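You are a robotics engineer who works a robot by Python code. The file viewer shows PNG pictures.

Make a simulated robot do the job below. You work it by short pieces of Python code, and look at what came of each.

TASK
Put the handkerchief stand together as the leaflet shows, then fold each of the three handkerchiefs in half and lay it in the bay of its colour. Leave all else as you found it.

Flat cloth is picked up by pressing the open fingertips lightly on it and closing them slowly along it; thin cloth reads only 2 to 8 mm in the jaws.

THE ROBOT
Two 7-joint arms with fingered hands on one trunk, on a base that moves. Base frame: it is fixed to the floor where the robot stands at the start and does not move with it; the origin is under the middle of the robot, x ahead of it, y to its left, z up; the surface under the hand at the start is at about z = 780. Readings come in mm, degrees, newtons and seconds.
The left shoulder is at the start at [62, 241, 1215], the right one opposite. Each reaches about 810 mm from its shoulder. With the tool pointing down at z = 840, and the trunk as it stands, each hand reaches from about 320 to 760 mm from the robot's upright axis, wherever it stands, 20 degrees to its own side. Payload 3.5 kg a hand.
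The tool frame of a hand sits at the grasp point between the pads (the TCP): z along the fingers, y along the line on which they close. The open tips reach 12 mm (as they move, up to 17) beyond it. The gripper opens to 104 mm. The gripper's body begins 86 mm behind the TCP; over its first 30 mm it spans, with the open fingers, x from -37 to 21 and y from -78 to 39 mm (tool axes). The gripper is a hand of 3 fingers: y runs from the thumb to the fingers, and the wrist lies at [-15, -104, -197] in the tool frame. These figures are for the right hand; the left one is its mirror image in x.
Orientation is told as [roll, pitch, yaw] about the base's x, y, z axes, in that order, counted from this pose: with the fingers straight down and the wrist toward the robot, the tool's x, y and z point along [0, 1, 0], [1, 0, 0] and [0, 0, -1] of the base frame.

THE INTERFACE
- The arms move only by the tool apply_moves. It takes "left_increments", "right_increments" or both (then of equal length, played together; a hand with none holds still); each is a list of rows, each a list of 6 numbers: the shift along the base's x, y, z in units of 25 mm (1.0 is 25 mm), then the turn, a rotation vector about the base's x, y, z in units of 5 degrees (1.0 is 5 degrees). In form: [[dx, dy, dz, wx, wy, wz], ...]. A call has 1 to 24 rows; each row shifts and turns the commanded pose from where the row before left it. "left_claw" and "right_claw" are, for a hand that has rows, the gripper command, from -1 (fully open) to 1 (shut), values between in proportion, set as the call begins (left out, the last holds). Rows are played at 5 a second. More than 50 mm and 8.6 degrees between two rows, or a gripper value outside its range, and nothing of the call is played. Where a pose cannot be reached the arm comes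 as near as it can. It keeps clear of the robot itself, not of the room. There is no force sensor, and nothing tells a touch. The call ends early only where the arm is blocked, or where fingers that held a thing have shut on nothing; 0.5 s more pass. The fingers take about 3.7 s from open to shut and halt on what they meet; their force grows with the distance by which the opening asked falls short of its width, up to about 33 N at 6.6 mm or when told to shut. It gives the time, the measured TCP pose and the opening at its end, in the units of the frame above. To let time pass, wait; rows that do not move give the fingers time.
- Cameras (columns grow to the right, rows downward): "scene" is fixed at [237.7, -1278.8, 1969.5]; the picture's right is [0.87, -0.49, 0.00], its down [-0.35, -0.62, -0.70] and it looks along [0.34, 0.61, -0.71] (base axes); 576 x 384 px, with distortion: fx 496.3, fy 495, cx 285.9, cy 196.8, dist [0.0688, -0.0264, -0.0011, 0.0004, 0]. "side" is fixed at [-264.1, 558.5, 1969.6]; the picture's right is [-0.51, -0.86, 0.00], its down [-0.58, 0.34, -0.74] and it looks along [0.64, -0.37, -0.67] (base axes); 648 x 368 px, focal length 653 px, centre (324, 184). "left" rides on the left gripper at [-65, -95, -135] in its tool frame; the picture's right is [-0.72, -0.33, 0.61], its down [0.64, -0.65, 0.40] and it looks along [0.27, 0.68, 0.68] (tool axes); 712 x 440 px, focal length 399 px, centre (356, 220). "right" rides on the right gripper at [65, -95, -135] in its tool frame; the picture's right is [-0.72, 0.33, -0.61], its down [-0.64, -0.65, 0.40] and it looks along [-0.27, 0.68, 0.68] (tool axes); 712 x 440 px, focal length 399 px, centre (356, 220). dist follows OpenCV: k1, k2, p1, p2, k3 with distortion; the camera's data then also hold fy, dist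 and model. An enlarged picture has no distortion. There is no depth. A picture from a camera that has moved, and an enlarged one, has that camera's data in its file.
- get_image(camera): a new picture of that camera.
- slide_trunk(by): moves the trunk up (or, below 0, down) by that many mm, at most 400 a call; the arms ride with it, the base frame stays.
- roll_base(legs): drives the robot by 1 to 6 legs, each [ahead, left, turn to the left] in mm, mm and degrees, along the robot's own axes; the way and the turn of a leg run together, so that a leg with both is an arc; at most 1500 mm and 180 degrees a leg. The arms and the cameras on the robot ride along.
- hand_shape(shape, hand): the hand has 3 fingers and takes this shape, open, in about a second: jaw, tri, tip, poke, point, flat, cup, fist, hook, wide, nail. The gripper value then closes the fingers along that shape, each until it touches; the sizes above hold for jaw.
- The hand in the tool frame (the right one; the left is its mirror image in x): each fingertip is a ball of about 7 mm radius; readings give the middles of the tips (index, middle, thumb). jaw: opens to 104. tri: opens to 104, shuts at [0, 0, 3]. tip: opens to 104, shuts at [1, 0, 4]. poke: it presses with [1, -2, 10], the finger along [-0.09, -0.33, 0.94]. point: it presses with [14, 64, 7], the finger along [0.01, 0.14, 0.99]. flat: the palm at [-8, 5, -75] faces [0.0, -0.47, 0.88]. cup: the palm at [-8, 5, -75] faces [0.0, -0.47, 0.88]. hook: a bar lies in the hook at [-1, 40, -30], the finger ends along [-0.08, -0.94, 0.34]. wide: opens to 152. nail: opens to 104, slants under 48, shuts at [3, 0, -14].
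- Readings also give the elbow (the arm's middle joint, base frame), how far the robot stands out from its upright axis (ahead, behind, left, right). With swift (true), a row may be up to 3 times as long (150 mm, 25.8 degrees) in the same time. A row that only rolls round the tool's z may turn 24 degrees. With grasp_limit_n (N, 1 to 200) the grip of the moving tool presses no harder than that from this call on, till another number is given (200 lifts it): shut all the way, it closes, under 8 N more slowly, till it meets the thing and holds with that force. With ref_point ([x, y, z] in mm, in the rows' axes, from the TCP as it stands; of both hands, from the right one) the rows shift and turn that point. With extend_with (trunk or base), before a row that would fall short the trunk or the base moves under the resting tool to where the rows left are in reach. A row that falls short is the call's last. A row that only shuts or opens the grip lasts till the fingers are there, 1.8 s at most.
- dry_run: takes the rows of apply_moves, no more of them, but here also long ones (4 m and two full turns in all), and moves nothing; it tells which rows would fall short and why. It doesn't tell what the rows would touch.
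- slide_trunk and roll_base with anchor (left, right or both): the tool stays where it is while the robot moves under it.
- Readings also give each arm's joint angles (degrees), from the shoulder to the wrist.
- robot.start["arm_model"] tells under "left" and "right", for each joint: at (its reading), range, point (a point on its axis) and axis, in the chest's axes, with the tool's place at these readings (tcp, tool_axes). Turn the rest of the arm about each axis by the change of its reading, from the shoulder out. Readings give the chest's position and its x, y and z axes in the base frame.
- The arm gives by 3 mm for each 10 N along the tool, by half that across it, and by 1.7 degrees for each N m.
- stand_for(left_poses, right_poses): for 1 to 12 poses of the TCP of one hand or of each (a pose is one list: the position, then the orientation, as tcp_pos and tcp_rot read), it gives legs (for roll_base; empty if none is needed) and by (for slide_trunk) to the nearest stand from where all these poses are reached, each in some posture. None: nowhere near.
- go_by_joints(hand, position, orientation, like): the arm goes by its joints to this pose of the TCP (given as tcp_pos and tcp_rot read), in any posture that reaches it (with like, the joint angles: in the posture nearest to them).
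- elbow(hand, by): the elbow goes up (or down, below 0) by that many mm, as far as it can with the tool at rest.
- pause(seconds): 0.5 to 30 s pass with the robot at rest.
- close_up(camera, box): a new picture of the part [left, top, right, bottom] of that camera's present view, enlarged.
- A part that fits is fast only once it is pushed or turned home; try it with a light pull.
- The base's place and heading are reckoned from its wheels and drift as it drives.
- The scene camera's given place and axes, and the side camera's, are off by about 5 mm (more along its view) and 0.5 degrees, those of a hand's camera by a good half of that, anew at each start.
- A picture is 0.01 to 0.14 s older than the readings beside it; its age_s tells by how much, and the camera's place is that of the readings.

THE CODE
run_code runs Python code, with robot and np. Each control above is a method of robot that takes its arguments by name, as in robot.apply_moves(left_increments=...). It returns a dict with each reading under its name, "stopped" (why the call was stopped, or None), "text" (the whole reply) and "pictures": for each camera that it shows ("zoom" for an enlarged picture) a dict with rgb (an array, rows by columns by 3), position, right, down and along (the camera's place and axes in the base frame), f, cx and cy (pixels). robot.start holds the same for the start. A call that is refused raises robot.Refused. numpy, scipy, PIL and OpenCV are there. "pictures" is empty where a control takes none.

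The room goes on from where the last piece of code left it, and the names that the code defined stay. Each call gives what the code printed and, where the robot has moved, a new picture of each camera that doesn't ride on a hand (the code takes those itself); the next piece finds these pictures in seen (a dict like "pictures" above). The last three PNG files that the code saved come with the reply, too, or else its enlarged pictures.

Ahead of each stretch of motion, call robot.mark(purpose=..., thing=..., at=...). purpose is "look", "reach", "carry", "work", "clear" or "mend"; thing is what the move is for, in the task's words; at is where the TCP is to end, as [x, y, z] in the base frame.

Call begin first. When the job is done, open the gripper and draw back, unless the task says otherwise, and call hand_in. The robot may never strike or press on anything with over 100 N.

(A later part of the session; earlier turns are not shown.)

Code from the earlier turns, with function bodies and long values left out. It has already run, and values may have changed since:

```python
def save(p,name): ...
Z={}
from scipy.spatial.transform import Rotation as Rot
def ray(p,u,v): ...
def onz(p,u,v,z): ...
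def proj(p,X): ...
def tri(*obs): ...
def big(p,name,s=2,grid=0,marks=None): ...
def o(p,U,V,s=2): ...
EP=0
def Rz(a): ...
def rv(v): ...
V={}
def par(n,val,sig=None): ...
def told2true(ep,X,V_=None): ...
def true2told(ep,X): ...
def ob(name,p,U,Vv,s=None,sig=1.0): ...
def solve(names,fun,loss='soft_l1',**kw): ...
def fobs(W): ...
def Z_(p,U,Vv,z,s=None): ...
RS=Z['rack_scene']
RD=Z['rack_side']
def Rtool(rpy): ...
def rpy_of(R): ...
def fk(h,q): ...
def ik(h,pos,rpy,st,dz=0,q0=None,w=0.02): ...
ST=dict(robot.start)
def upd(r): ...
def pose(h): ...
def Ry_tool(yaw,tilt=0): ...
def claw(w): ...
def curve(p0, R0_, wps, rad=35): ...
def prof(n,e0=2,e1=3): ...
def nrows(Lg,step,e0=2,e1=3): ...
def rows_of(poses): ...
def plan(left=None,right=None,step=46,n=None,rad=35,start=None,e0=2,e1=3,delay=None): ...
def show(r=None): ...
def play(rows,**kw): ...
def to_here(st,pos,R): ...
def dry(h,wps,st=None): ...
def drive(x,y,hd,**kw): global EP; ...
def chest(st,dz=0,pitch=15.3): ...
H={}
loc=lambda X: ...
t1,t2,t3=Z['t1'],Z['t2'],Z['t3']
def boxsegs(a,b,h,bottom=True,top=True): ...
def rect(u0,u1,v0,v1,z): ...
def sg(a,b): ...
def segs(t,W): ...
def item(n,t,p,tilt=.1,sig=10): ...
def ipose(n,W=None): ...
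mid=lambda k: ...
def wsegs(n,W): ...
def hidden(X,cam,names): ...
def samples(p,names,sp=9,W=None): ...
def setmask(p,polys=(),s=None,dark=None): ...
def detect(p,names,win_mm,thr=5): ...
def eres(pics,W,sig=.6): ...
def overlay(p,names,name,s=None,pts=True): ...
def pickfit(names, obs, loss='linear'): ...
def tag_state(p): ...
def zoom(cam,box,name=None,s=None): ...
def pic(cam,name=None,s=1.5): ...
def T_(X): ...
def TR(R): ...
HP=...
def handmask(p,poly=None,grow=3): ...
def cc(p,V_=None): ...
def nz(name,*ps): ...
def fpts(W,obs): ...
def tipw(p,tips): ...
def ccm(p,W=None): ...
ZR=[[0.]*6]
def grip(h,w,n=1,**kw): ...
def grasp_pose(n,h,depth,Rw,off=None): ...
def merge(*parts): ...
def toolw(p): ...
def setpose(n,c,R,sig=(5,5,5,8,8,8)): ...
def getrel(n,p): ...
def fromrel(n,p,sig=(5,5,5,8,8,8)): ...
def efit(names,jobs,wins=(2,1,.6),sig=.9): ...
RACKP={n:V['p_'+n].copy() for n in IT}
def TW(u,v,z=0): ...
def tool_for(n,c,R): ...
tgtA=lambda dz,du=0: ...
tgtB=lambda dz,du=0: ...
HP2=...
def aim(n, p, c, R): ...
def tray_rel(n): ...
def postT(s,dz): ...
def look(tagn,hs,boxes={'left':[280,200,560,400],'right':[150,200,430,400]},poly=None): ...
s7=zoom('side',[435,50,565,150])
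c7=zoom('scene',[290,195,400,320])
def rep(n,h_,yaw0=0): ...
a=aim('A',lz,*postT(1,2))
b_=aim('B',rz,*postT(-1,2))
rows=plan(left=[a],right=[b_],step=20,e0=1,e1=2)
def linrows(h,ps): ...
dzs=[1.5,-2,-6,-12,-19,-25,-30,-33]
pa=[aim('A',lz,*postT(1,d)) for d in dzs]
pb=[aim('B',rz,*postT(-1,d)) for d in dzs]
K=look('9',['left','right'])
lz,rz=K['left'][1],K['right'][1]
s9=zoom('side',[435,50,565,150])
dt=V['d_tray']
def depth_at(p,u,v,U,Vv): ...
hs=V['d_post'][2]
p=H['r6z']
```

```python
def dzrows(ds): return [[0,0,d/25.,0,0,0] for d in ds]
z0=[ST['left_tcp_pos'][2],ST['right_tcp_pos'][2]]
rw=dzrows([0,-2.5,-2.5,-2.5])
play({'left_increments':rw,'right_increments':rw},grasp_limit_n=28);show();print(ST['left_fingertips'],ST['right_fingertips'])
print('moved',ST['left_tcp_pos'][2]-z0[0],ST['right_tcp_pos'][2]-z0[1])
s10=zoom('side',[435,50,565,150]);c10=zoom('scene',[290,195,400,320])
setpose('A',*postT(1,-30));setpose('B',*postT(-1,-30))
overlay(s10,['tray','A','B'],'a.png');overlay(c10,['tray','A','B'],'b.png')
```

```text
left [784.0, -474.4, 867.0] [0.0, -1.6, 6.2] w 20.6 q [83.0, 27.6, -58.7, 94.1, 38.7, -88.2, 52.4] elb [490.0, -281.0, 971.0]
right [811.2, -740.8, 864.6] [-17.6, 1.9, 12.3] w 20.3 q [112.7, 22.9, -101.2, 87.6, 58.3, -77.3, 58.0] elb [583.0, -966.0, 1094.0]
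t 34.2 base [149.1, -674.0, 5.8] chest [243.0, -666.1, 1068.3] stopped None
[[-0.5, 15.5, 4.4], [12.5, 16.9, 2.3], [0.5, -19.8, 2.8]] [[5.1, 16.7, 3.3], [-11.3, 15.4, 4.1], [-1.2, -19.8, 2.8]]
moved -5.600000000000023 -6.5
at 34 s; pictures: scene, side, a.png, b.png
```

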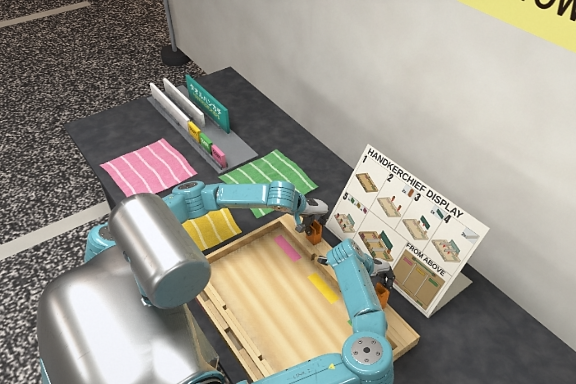

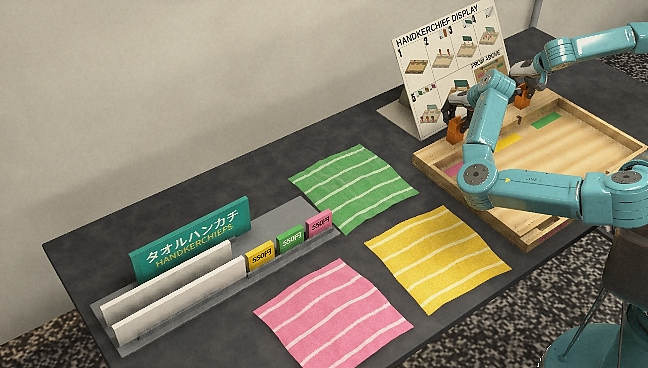

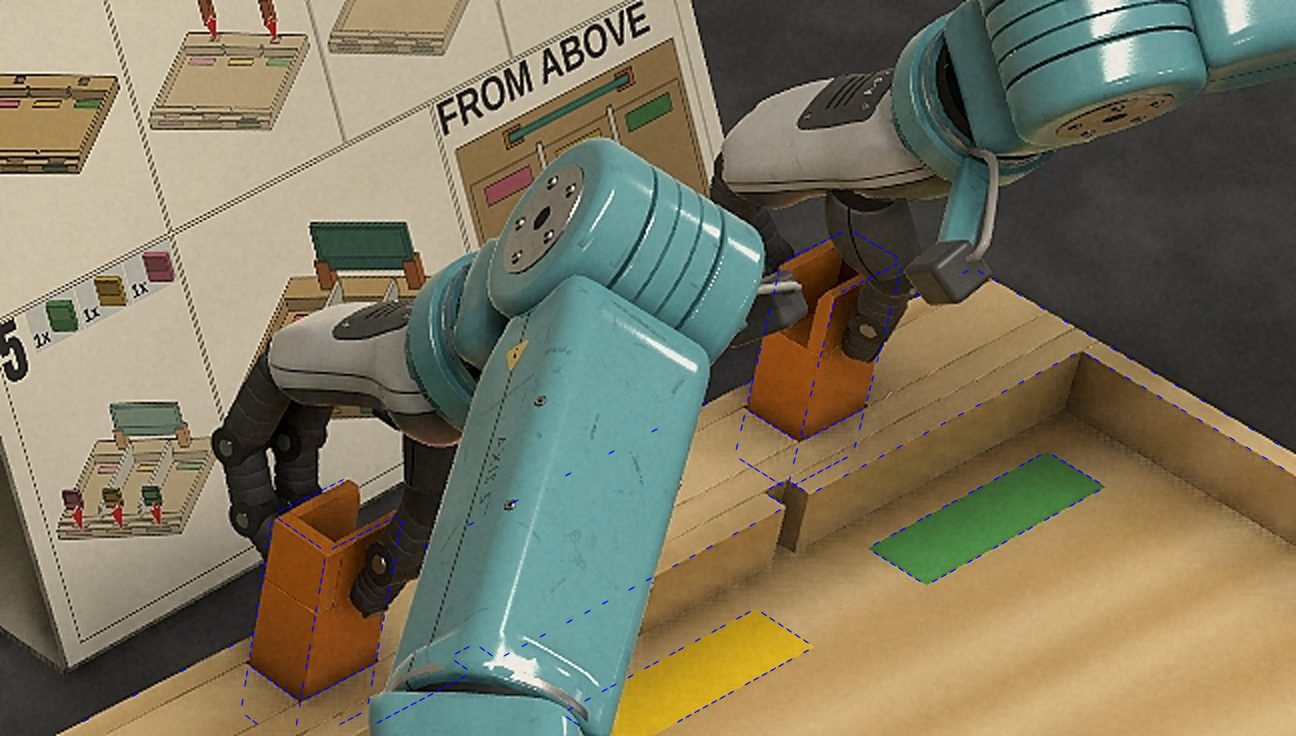

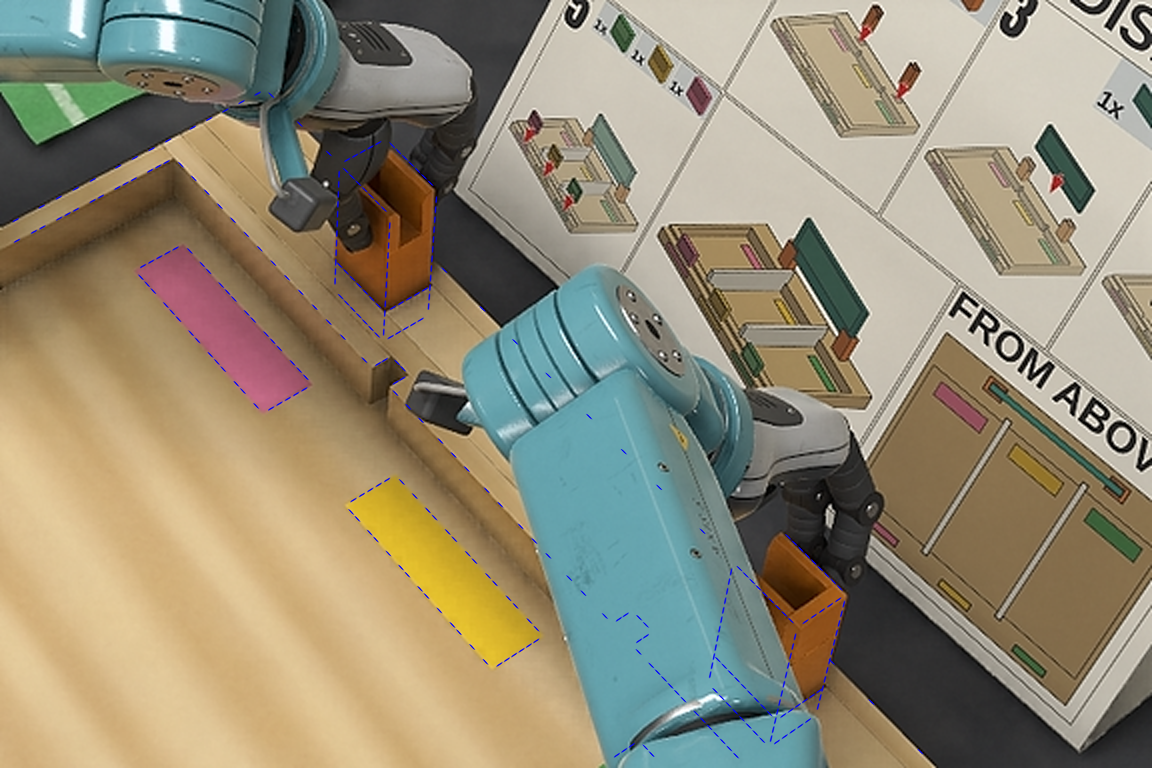

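```python
cmdL=pa[-1][0][2]-7.5;cmdR=pb[-1][0][2]-7.5
zl,zr=ST['left_tcp_pos'][2],ST['right_tcp_pos'][2]
ul=zl-cmdL+3;ur=zr-cmdR+3
play({'left_increments':dzrows([ul*.5,ul*.35,ul*.15]),'right_increments':dzrows([ur*.5,ur*.35,ur*.15])},grasp_limit_n=15);show()
print('rose',ST['left_tcp_pos'][2]-zl,ST['right_tcp_pos'][2]-zr,'of 3')
s11=zoom('side',[435,50,565,150]);overlay(s11,['tray','A','B'],'a.png')
```

```text
left [784.3, -472.5, 867.9] [0.4, -0.9, 6.5] w 20.6 q [83.4, 27.5, -58.5, 94.1, 39.1, -89.3, 52.4] elb [491.0, -281.0, 972.0]
right [811.3, -741.6, 866.2] [-17.6, 2.4, 12.3] w 19.9 q [113.0, 23.2, -100.9, 87.9, 58.9, -77.9, 57.5] elb [582.0, -967.0, 1096.0]
t 35.3 base [149.1, -674.0, 5.8] chest [245.7, -665.6, 1067.7] stopped None
rose 0.8999999999999773 1.6000000000000227 of 3
at 35 s; pictures: scene, side, a.png
```

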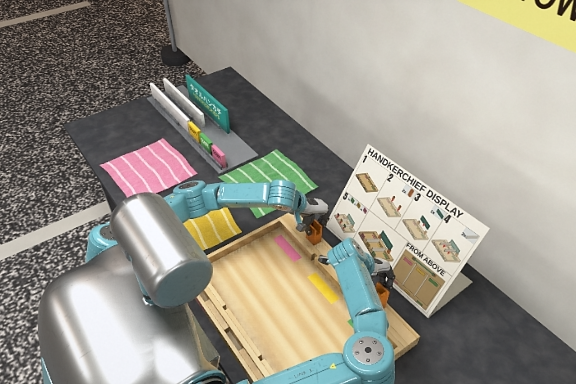

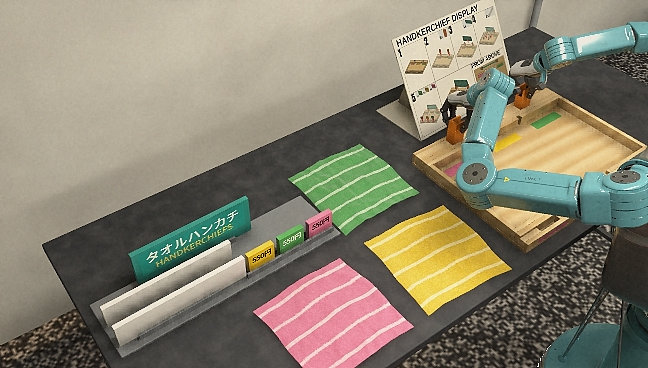

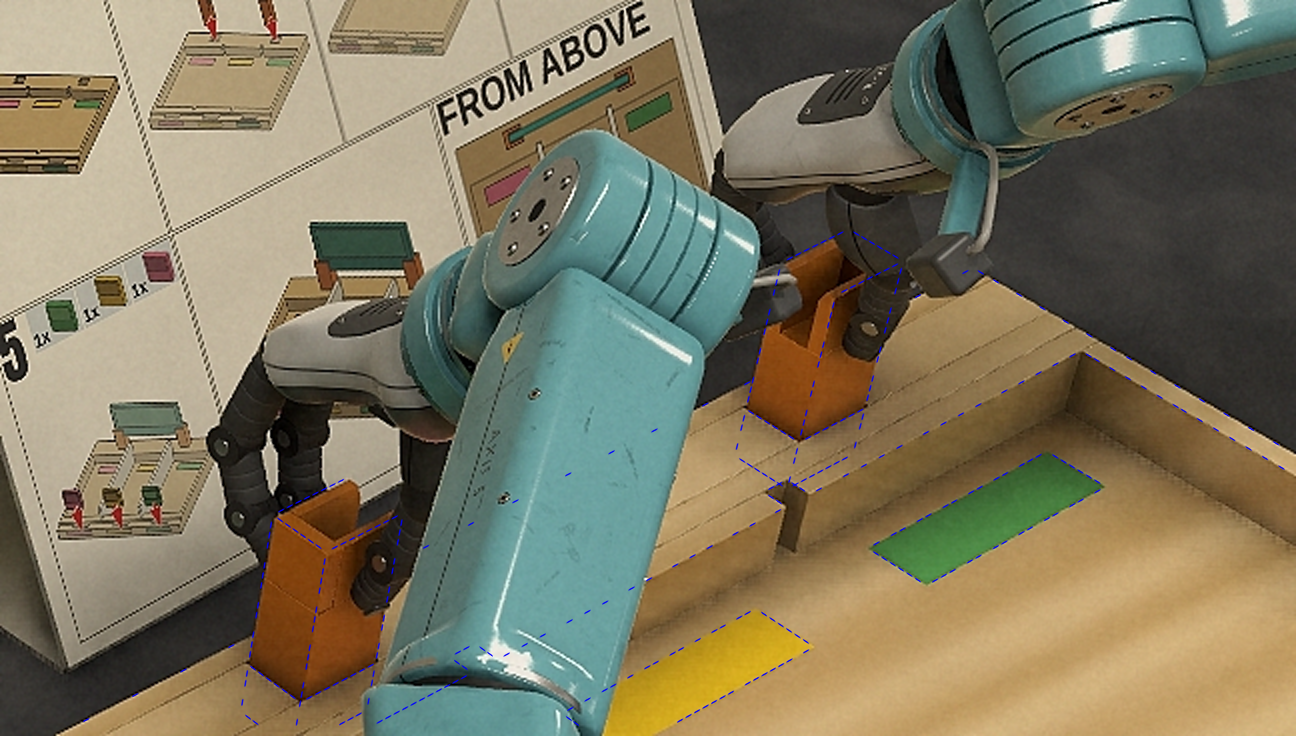

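```python
def RF(a,l,z,yaw=0,tilt=0):
    b=ST['robot x, y, heading'];return np.array([b[0],b[1],0])+Rz(b[2])@np.array([a,l,z]),Ry_tool(b[2]+yaw,tilt)
def go(rows,**kw):
    n=len(next(iter(rows.values())))
    if n<=24:
        t=robot.dry_run(**rows)['text']
        if not t.startswith('every'): print('NOT RUN',t);return False
    else: print('long',n)
    play(rows,**kw);show();return True
def hold(k,rows): return {a:ZR*k+b for a,b in rows.items()}
pl,_=pose('left');pr,_=pose('right')
robot.mark(purpose='clear',thing='posts',at=RF(570,220,960)[0].tolist())
rows=hold(3,plan(left=[(pl+[0,0,70],None),RF(570,220,950)],right=[(pr+[0,0,70],None),RF(635,-100,965)],step=32))
if go(rows,left_claw=claw(46),right_claw=claw(46)):
    s12=zoom('side',[435,50,565,150]);overlay(s12,['tray','A','B'],'a.png')
    robot.mark(purpose='reach',thing='sign',at=[772,296,880])
    x,y,_=T_([58,300,0]);drive(x,y,7-V['e%d'%EP][2]);show()
    for n in('A','B'): pass
    RACK=['pink','green','yellow','sign','div1','div2']
    K=look('10',['left','right'],poly=HP)
    overlay(K['left'][0],RACK,'b.png');overlay(K['right'][0],RACK,'c.png')
```

```text
left [693.8, -398.2, 952.6] [0.0, 0.0, 5.8] w 45.5 q [85.4, 44.7, -46.7, 115.1, 54.9, -101.7, 51.6] elb [441.0, -206.0, 1003.0]
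right [790.7, -709.4, 965.9] [0.0, 0.1, 5.8] w 43.8 q [118.5, 27.0, -89.4, 91.6, 68.4, -80.6, 66.2] elb [572.1, -987.0, 1127.0]
t 39.4 base [149.1, -674.0, 5.8] chest [244.9, -666.0, 1067.7] stopped None
left [609.6, 570.2, 952.6] [0.0, 0.0, 6.2] w 45.5 q [85.4, 44.8, -46.6, 115.1, 54.9, -101.7, 51.6] elb [356.0, 761.0, 1003.0]
right [708.4, 259.3, 966.1] [0.0, 0.1, 6.1] w 43.8 q [118.6, 27.0, -89.4, 91.5, 68.5, -80.6, 66.2] elb [491.0, -19.0, 1127.0]
t 44.5 base [70.9, 291.7, 6.3] chest [162.3, 299.7, 1067.7] stopped None
at 45 s; pictures: scene, side, a.png, b.png, c.png
```

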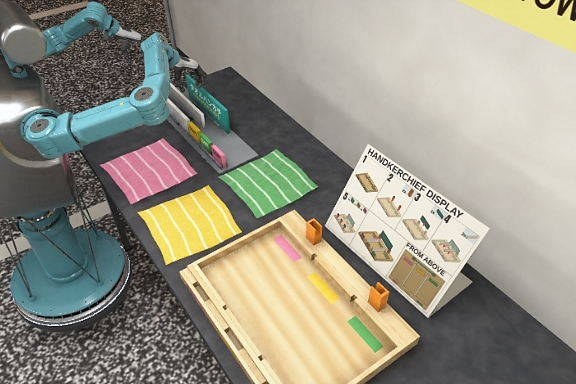

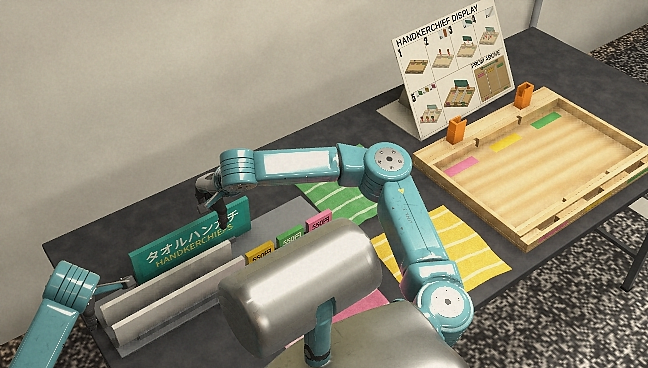

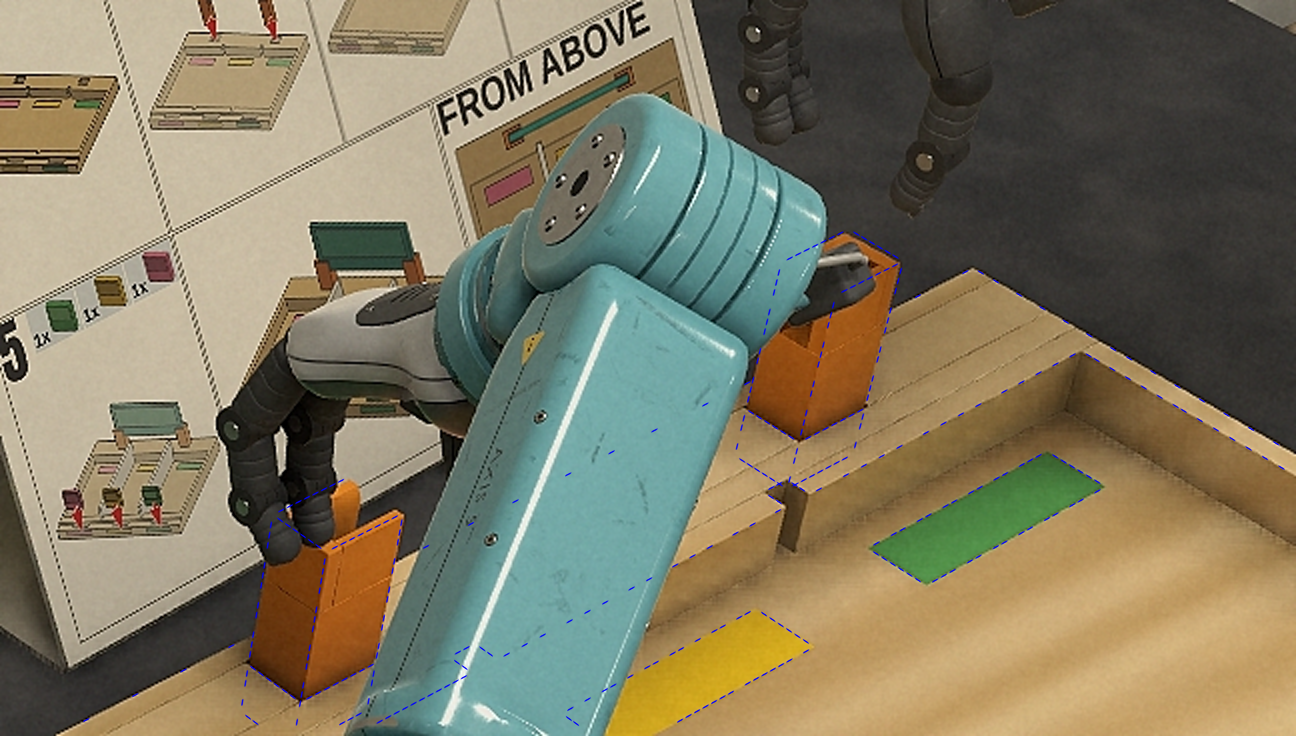

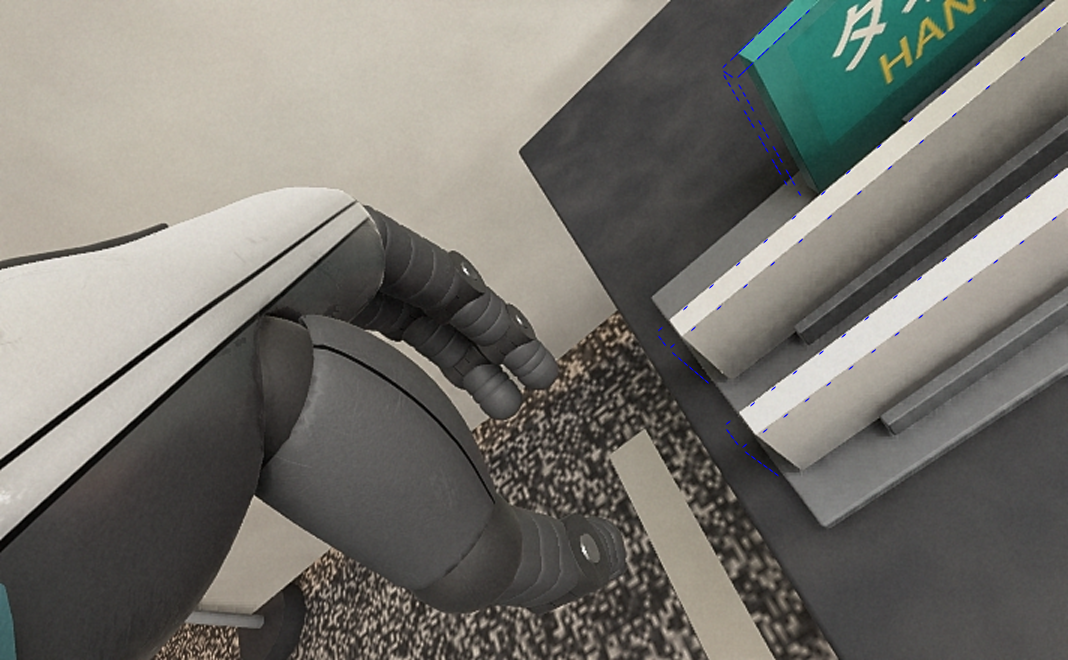

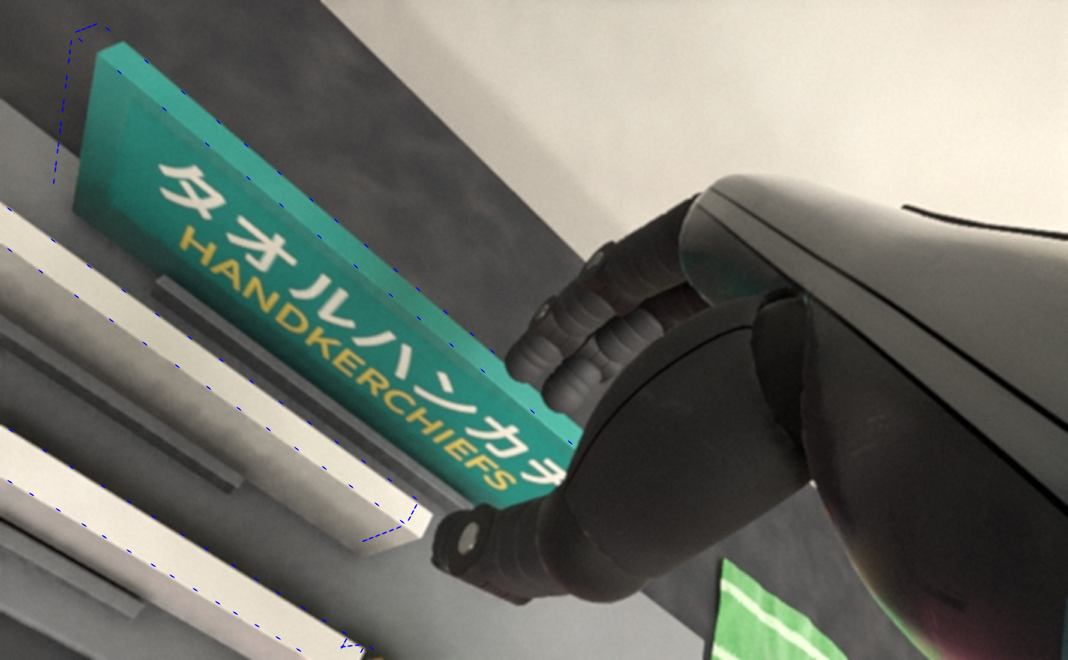

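```python
l,r_=K['left'][0],K['right'][0]
pickfit(['e3'],[(l,'sign',(6,149.4,0),738,53),(l,'div1',(6,155.5,0),740,412),(l,'div2',(6,155.5,0),670,321),(r_,'sign',(6,149.4,0),123,41),(r_,'div2',(6,-155.5,0),433,514)])
efit(['e3','n_l10','n_r10','p_sign','p_div1','p_div2'],[(l,['sign','div1','div2']),(r_,['sign','div1','div2']),(RS,['sign','div1','div2']),(RD,['sign','div1','div2'])],(2,1.2))
overlay(r_,RACK,'a.png')
s13=zoom('side',[435,65,565,160]);c13=zoom('scene',[285,205,405,320])
V['d_post'][2]=66
par('p_A',V['p_A'],[1,1,3,1,1,2]);par('p_B',V['p_B'],[1,1,3,1,1,2])
efit(['p_A','p_B'],[(s13,['tray','A','B']),(c13,['tray','A','B'])],(1.5,1));rep('A',100);rep('B',100,180)
overlay(s13,['tray','A','B'],'b.png');overlay(c13,['tray','A','B'],'c.png')
```

```text
pick res [-0.5  0.8  0.1  0.3 -0.  -0.7  0.2  0.8 -0.2 -0.2]
n [100, 101, 125, 120] med [0.11, 0.08, 0.1, 0.1]
e3 [ -2.79 -10.23   0.64] [0.45 1.21 0.1 ]
n_l10 [-0.02 -0.04 -0.12  0.02 -0.   -0.02] [0.38 0.38 0.37 0.08 0.09 0.08]
n_r10 [ 0.02  0.04 -0.35 -0.01  0.01  0.01] [0.38 0.38 0.33 0.09 0.1  0.08]
p_sign [772.34 295.34 899.32  -0.    -0.1    7.02] [0.28 0.23 0.36 0.11 0.28 0.08]
p_div1 [645.33 375.12 854.02   0.11   0.03   7.14] [0.24 0.28 0.43 0.18 0.52 0.1 ]
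p_div2 [704.69 382.3  854.1    0.22  -0.25   7.22] [0.29 0.27 0.44 0.18 0.51 0.12]
n [253, 221] med [0.11, 0.07]
p_A [ 781.13 -482.18  890.13    0.04   -1.01    6.78] [0.22 0.24 0.26 0.38 0.3  0.43]
p_B [ 810.09 -757.83  889.55   -0.08    0.17 -172.92] [0.19 0.23 0.25 0.35 0.27 0.42]
A top [ -0.72 138.34  69.01] bottom [  1.05 138.45 -30.98] rot [ 0.05 -1.02  1.02]
B top [   0.42 -138.82   68.42] bottom [   0.71 -138.67  -31.58] rot [ 0.08 -0.17  1.32]
at 45 s; pictures: a.png, b.png, c.png
```

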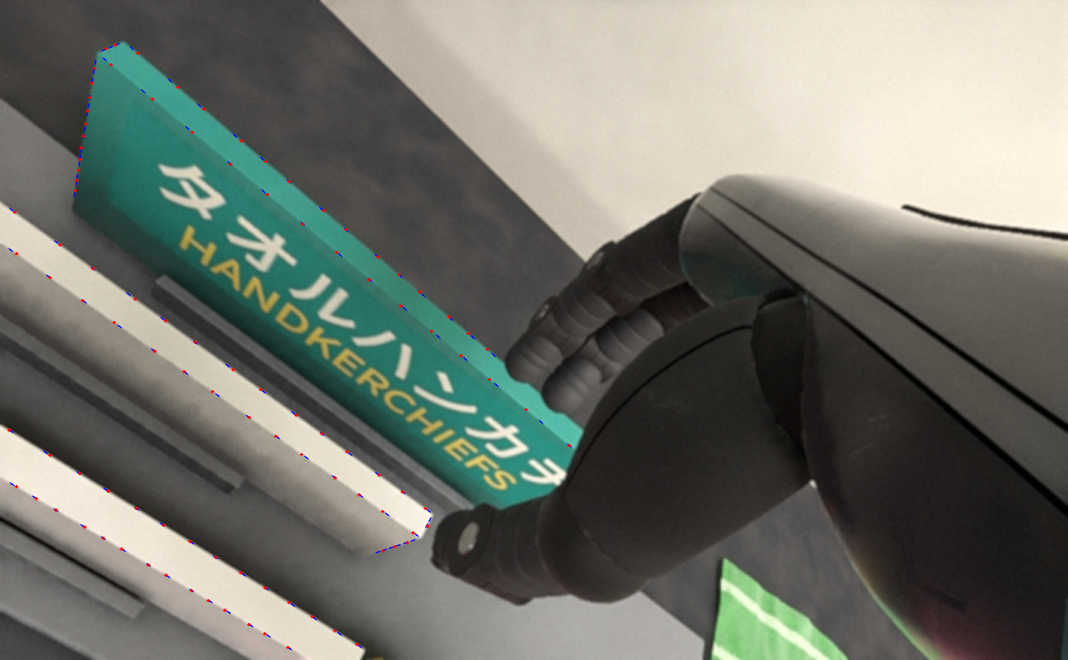

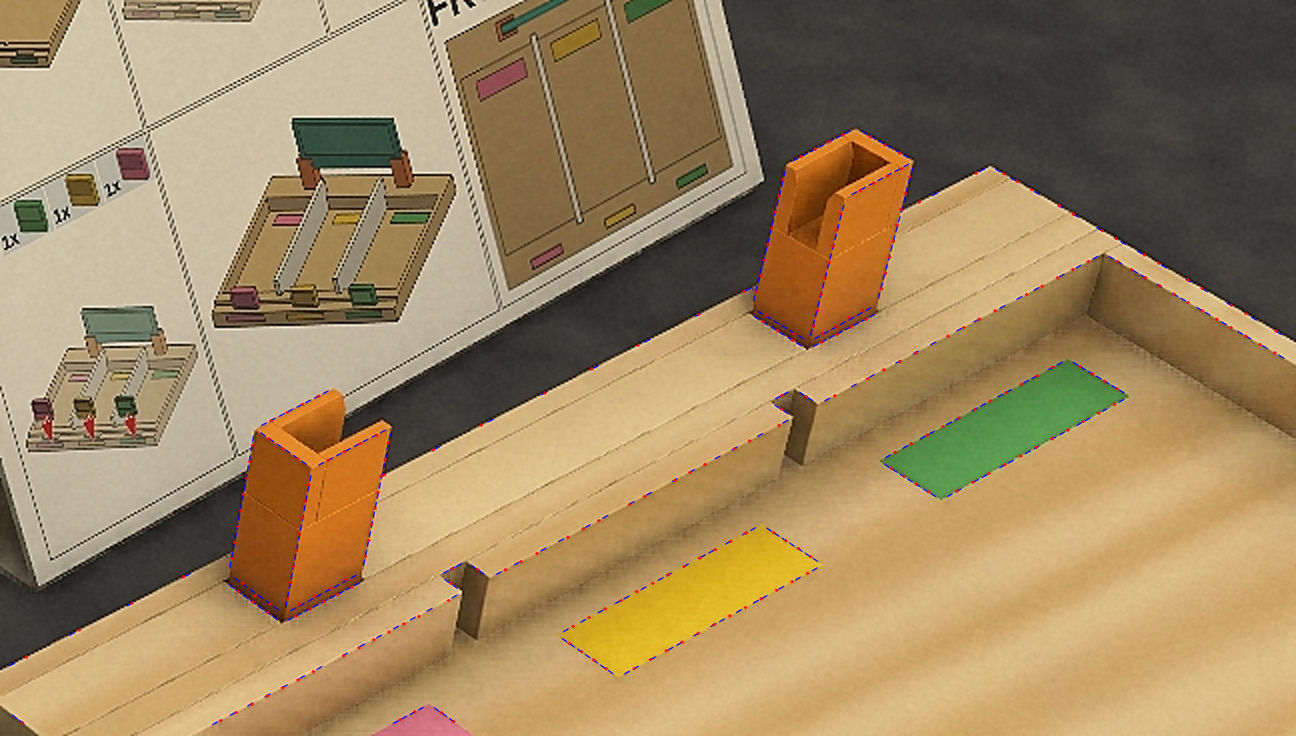

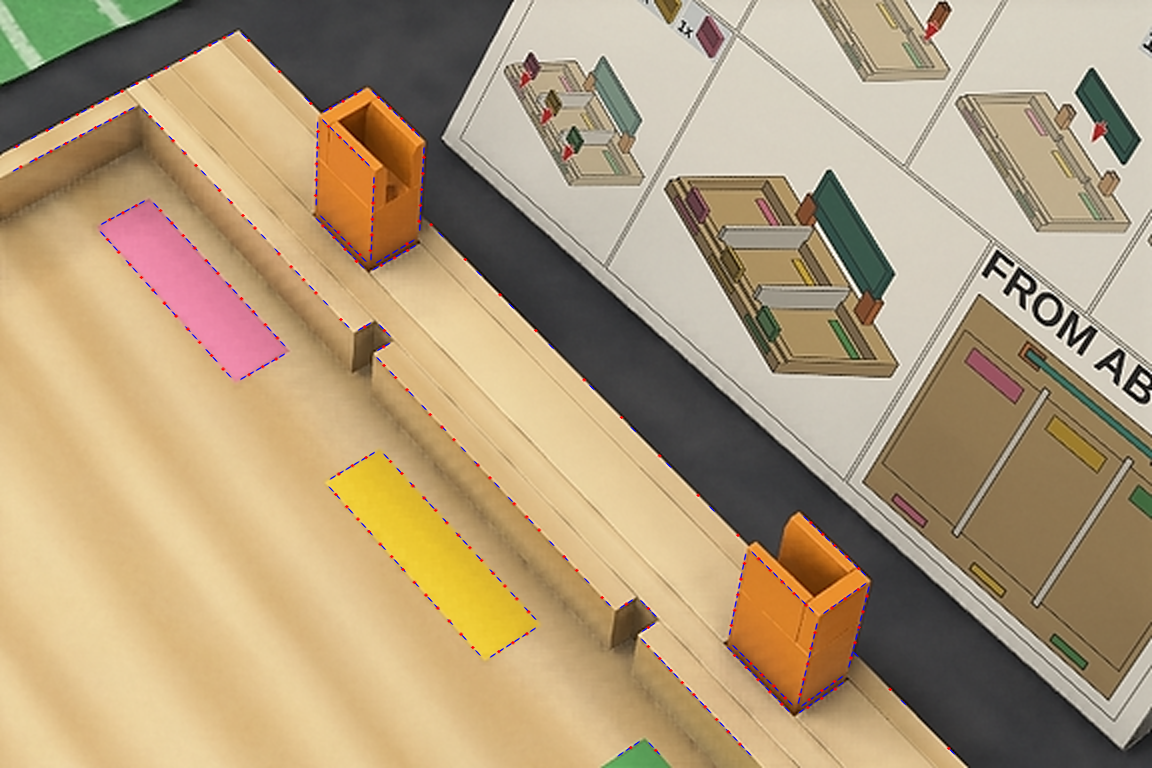

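```python
pS,RS_=grasp_pose('sign','right',30,Rtool([0,0,V['p_sign'][5]]));pS=pS-V['n_r10'][:3]
robot.mark(purpose='reach',thing='sign',at=pS.tolist())
if go(plan(right=[(pS+[0,0,75],RS_),(pS,RS_)],step=26,rad=30),right_claw=claw(36)):
    print(pose('right')[0]-pS)
    K=look('11',['right'],poly=HP);overlay(K['right'][0],['sign','div2'],'a.png')
```

```text
left [609.5, 570.8, 952.6] [0.0, 0.0, 6.2] w 45.5 q [85.4, 44.8, -46.7, 115.1, 54.9, -101.7, 51.6] elb [356.0, 761.0, 1003.0]
right [776.0, 299.6, 873.4] [0.0, 0.1, 6.1] w 35.3 q [108.3, 14.5, -93.6, 68.3, 62.2, -67.8, 60.4] elb [509.0, 47.0, 1076.0]
t 46.7 base [70.9, 292.0, 6.3] chest [162.2, 300.2, 1067.8] stopped None
[0.37 0.66 0.14]
at 47 s; pictures: scene, side, a.png
```

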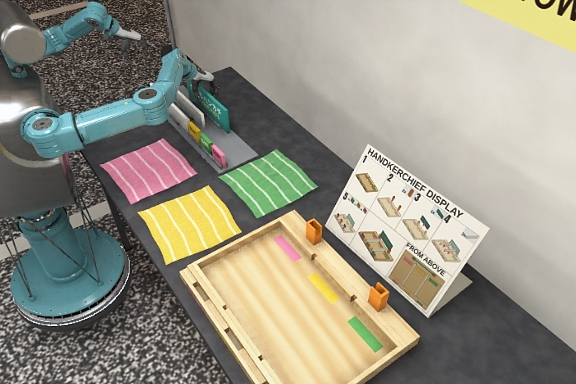

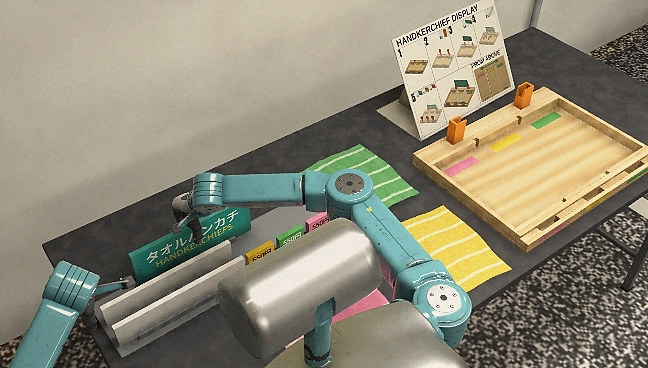

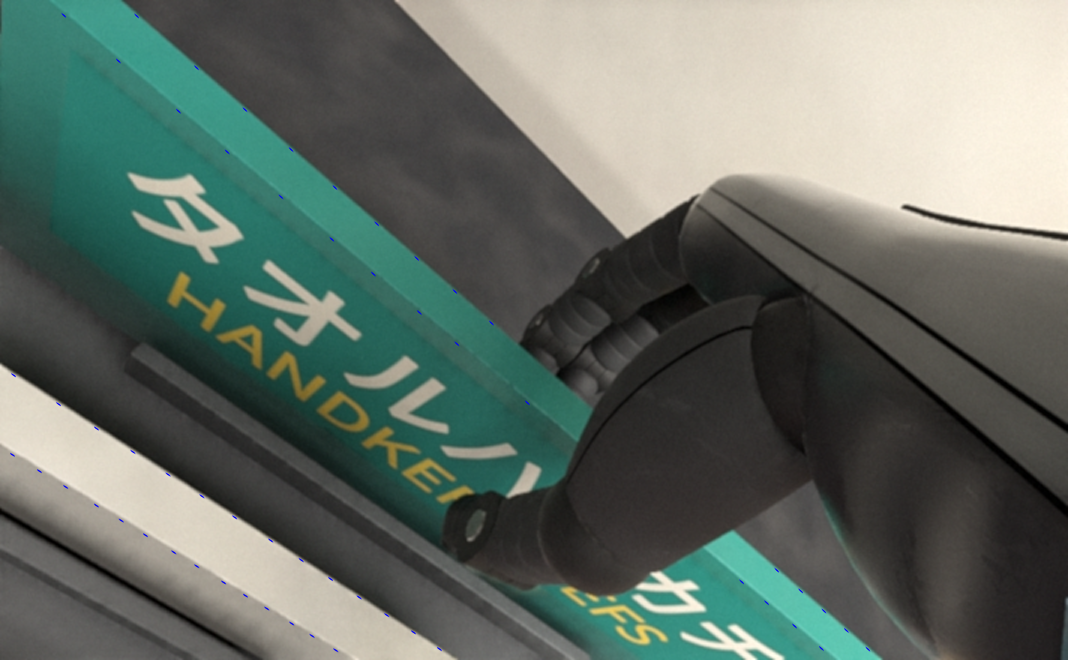

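```python
grip('right',0,grasp_limit_n=15);show();print(ST['right_fingertips'])
K=look('12',['right'],poly=HP2);overlay(K['right'][0],['sign','div2'],'a.png')
s=zoom('side',[110,170,270,300]);overlay(s,['sign','div1','div2'],'b.png')
```

```text
left [609.4, 571.0, 952.6] [0.0, 0.0, 6.2] w 45.5 q [85.4, 44.8, -46.7, 115.1, 54.9, -101.7, 51.6] elb [356.0, 761.0, 1003.0]
right [776.1, 300.1, 873.8] [0.1, 0.0, 6.3] w 4.2 q [108.3, 14.5, -93.5, 68.4, 62.2, -67.6, 60.2] elb [509.0, 47.0, 1076.0]
t 48.8 base [70.9, 292.0, 6.3] chest [162.1, 300.4, 1067.8] stopped None
[[5.7, 6.6, 5.2], [-10.9, 7.9, 4.1], [-0.1, -14.2, 3.1]]
at 49 s; pictures: scene, side, a.png, b.png
```

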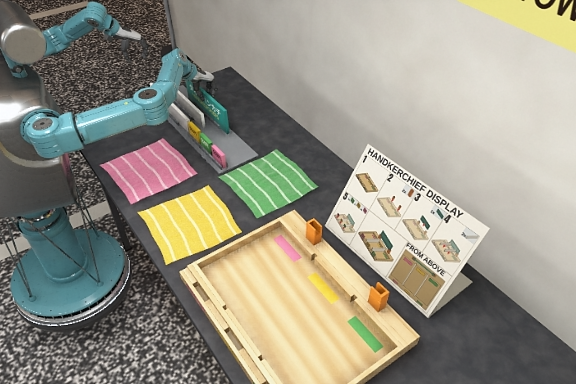

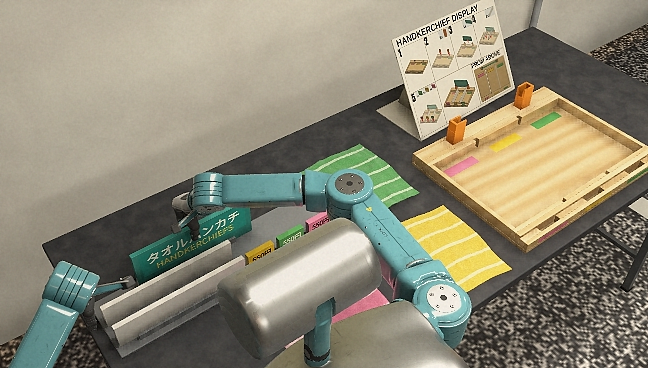

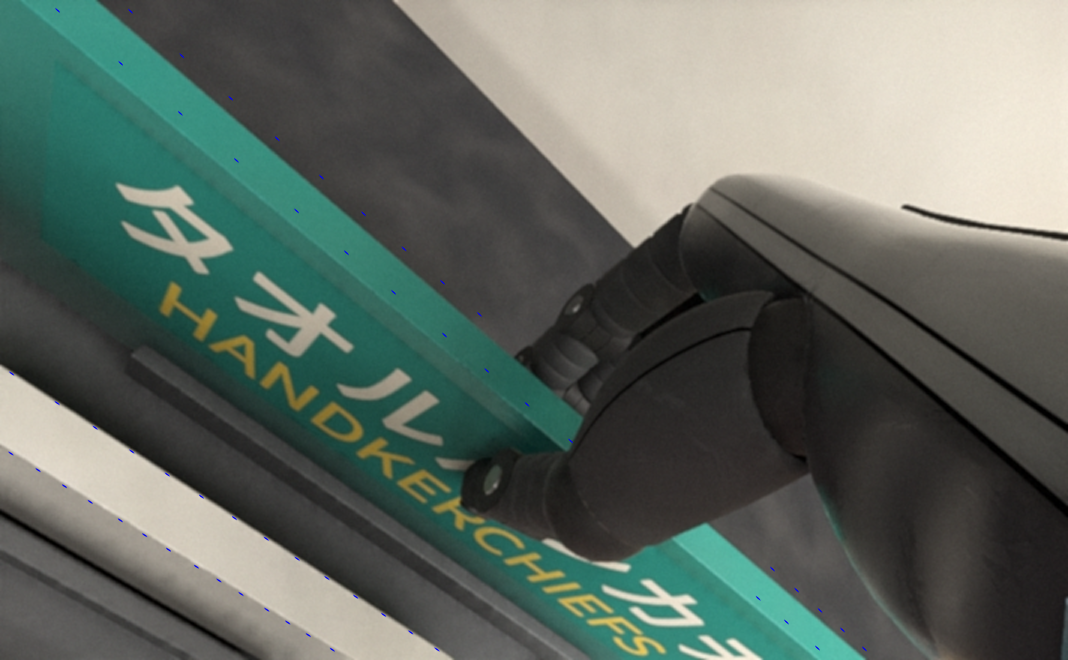

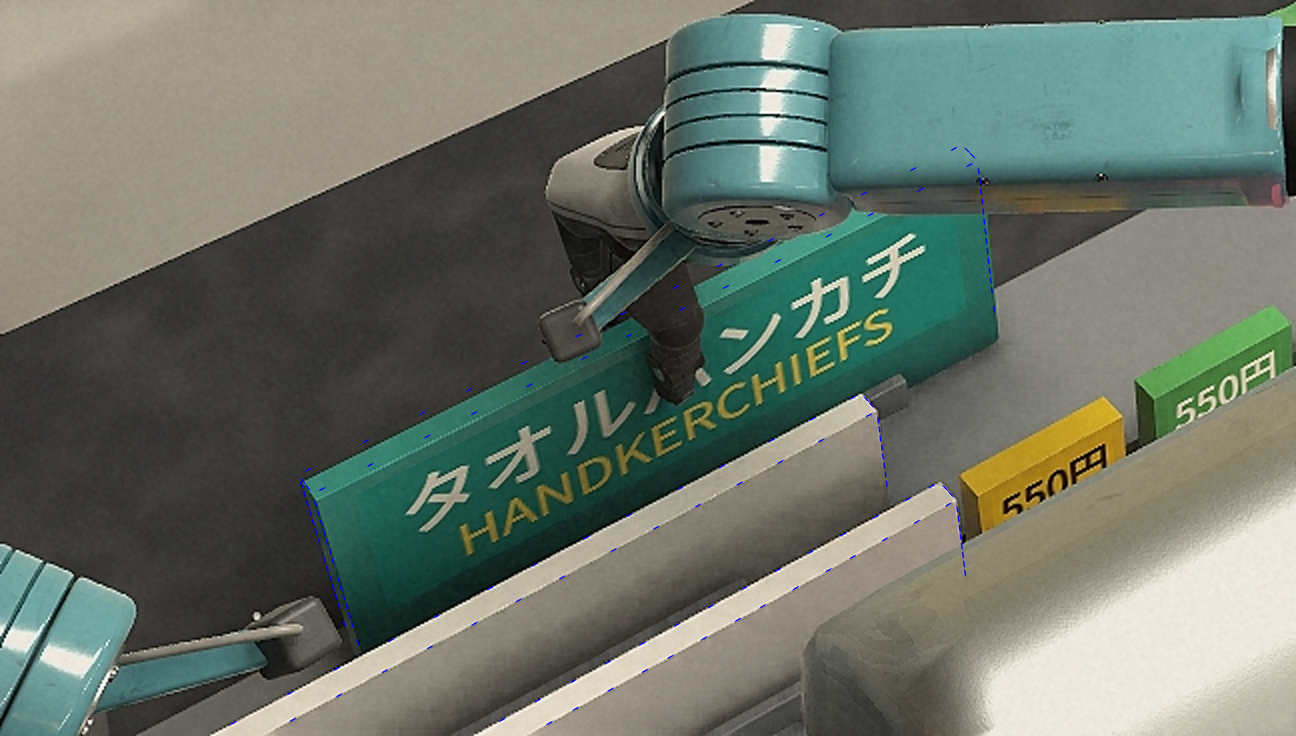

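```python
getrel('sign',K['right'][0])
pr,Rr=pose('right')
pD,RD_=grasp_pose('div1','left',22,Rtool([0,0,V['p_div1'][5]]),off=np.array([1.2,-2.8,3.6]));pD=pD-V['n_l10'][:3]
rows=merge((plan(right=[(pr+[0,0,45],None),(pr+[0,-5,125],None),RF(685,-180,1005)],step=28),0),(plan(left=[(pD+[0,10,85],RD_),(pD,RD_)],step=34,rad=35),7))
robot.mark(purpose='reach',thing='divider',at=pD.tolist())
if go(rows,left_claw=claw(36)):
    print(pose('left')[0]-pD,ST['right_fingertips'])
    K=look('13',['left','right'],poly=HP);fromrel('sign',K['right'][0])
    overlay(K['left'][0],['div1','div2'],'a.png');overlay(K['right'][0],['sign'],'b.png')
```

```text
left [652.4, 378.1, 835.5] [0.0, -0.1, 6.2] w 36.0 q [81.7, 14.8, -66.7, 98.4, 32.7, -96.4, 67.3] elb [427.0, 622.0, 953.0]
right [771.2, 187.7, 1004.5] [0.1, 0.0, 6.5] w 4.2 q [119.7, 30.7, -86.4, 76.0, 73.1, -77.5, 46.2] elb [484.0, -37.0, 1132.0]
t 52.8 base [70.9, 292.0, 6.3] chest [162.3, 300.2, 1067.6] stopped None
[ 0.36 -0.03 -0.25] [[4.2, 6.9, 4.2], [-11.7, 7.5, 3.6], [-1.6, -14.0, 3.1]]
at 53 s; pictures: scene, side, a.png, b.png
```

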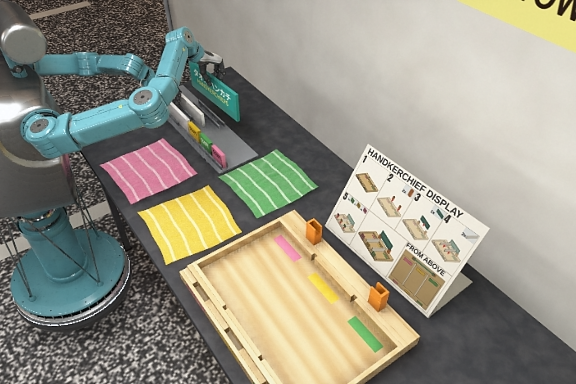

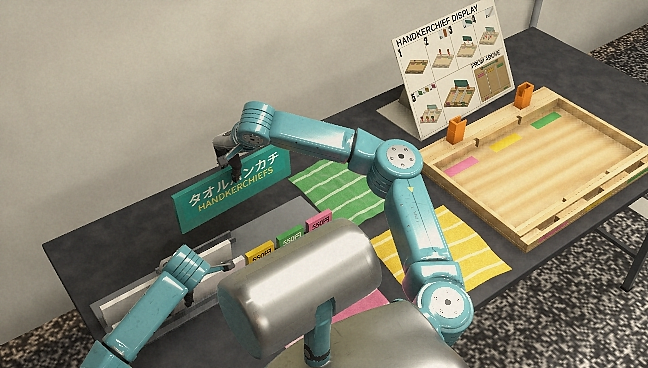

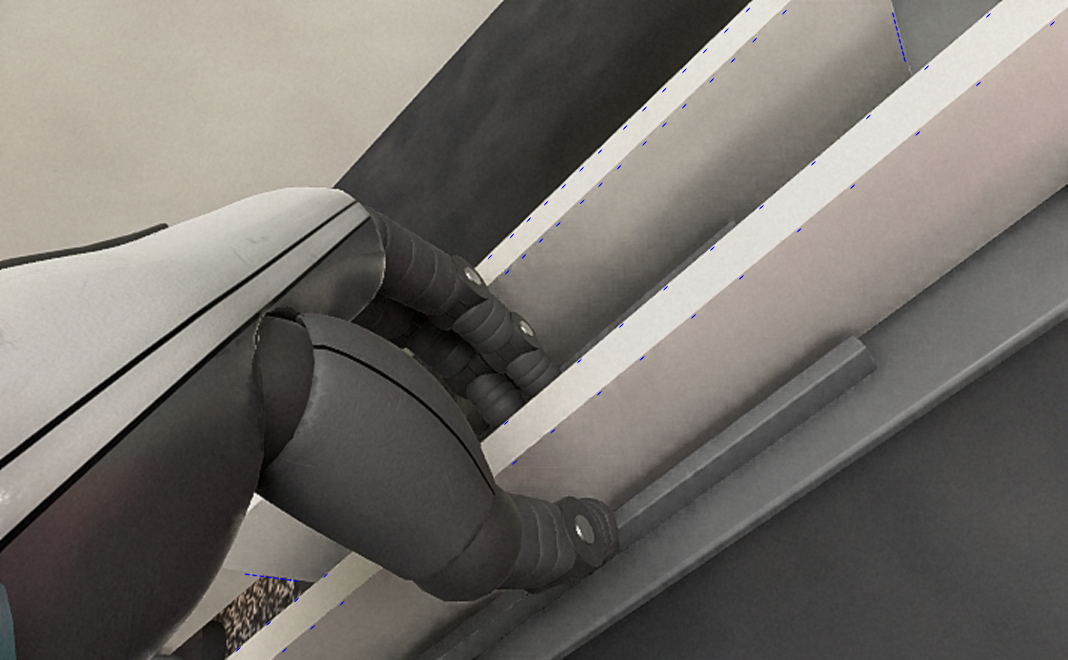

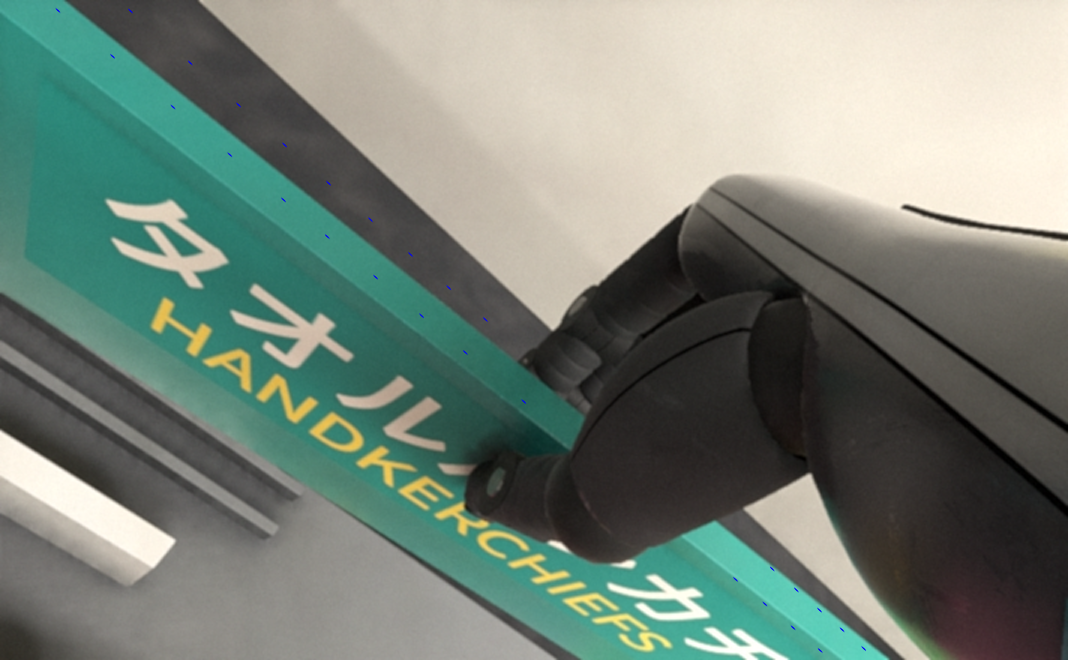

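```python
grip('left',0,grasp_limit_n=13);print(ST['left_width'],ST['left_fingertips'])
getrel('div1',K['left'][0])
pl,Rl=pose('left')
robot.mark(purpose='carry',thing='sign and divider',at=TW(0,0,125).tolist())
rows=plan(left=[(pl+[0,0,40],None),(pl+[-8,5,95],None),RF(480,150,945,-90)],step=40)
if go(rows):
    x,y,_=T_(TW(-665,165));drive(x,y,V['p_tray'][5]-V['e%d'%EP][2]);show()
    print(ST['left_fingertips'],ST['right_fingertips'])
    K=look('14',['left','right'],poly=HP2);fromrel('sign',K['right'][0]);fromrel('div1',K['left'][0])
    overlay(K['left'][0],['tray','div1'],'a.png');overlay(K['right'][0],['tray','A','B','sign'],'b.png')
    c14=zoom('scene',[270,130,440,330]);overlay(c14,['tray','A','B','sign','div1'],'c.png')
```

```text
7.0 [[-4.6, 9.5, 4.5], [10.7, 10.2, 3.2], [-0.2, -12.2, 3.6]]
left [532.5, 493.3, 945.4] [-0.2, 0.0, -83.5] w 7.0 q [80.3, 40.8, -39.4, 106.6, 99.7, -94.8, -28.1] elb [362.0, 748.0, 982.0]
right [771.2, 187.7, 1004.4] [0.1, 0.0, 6.5] w 4.9 q [119.6, 30.7, -86.4, 76.0, 73.1, -77.4, 46.2] elb [484.0, -37.0, 1133.0]
t 59.1 base [70.9, 292.0, 6.3] chest [162.1, 300.2, 1068.4] stopped None
left [571.9, -304.8, 945.0] [-0.2, 0.0, -84.7] w 7.0 q [80.2, 40.9, -39.4, 106.7, 99.7, -94.7, -28.1] elb [407.0, -47.1, 982.0]
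right [804.2, -615.9, 1004.4] [0.0, 0.0, 5.3] w 4.2 q [119.6, 30.7, -86.4, 76.0, 73.1, -77.4, 46.2] elb [512.0, -835.0, 1133.0]
t 64.0 base [104.5, -497.1, 4.8] chest [197.7, -490.1, 1068.4] stopped None
[[-3.9, 7.9, 3.8], [10.5, 8.8, 2.7], [-0.5, -12.9, 2.8]] [[6.2, 6.0, 3.7], [-11.4, 8.6, 4.0], [-1.0, -15.6, 3.5]]
at 64 s; pictures: scene, side, a.png, b.png, c.png
```

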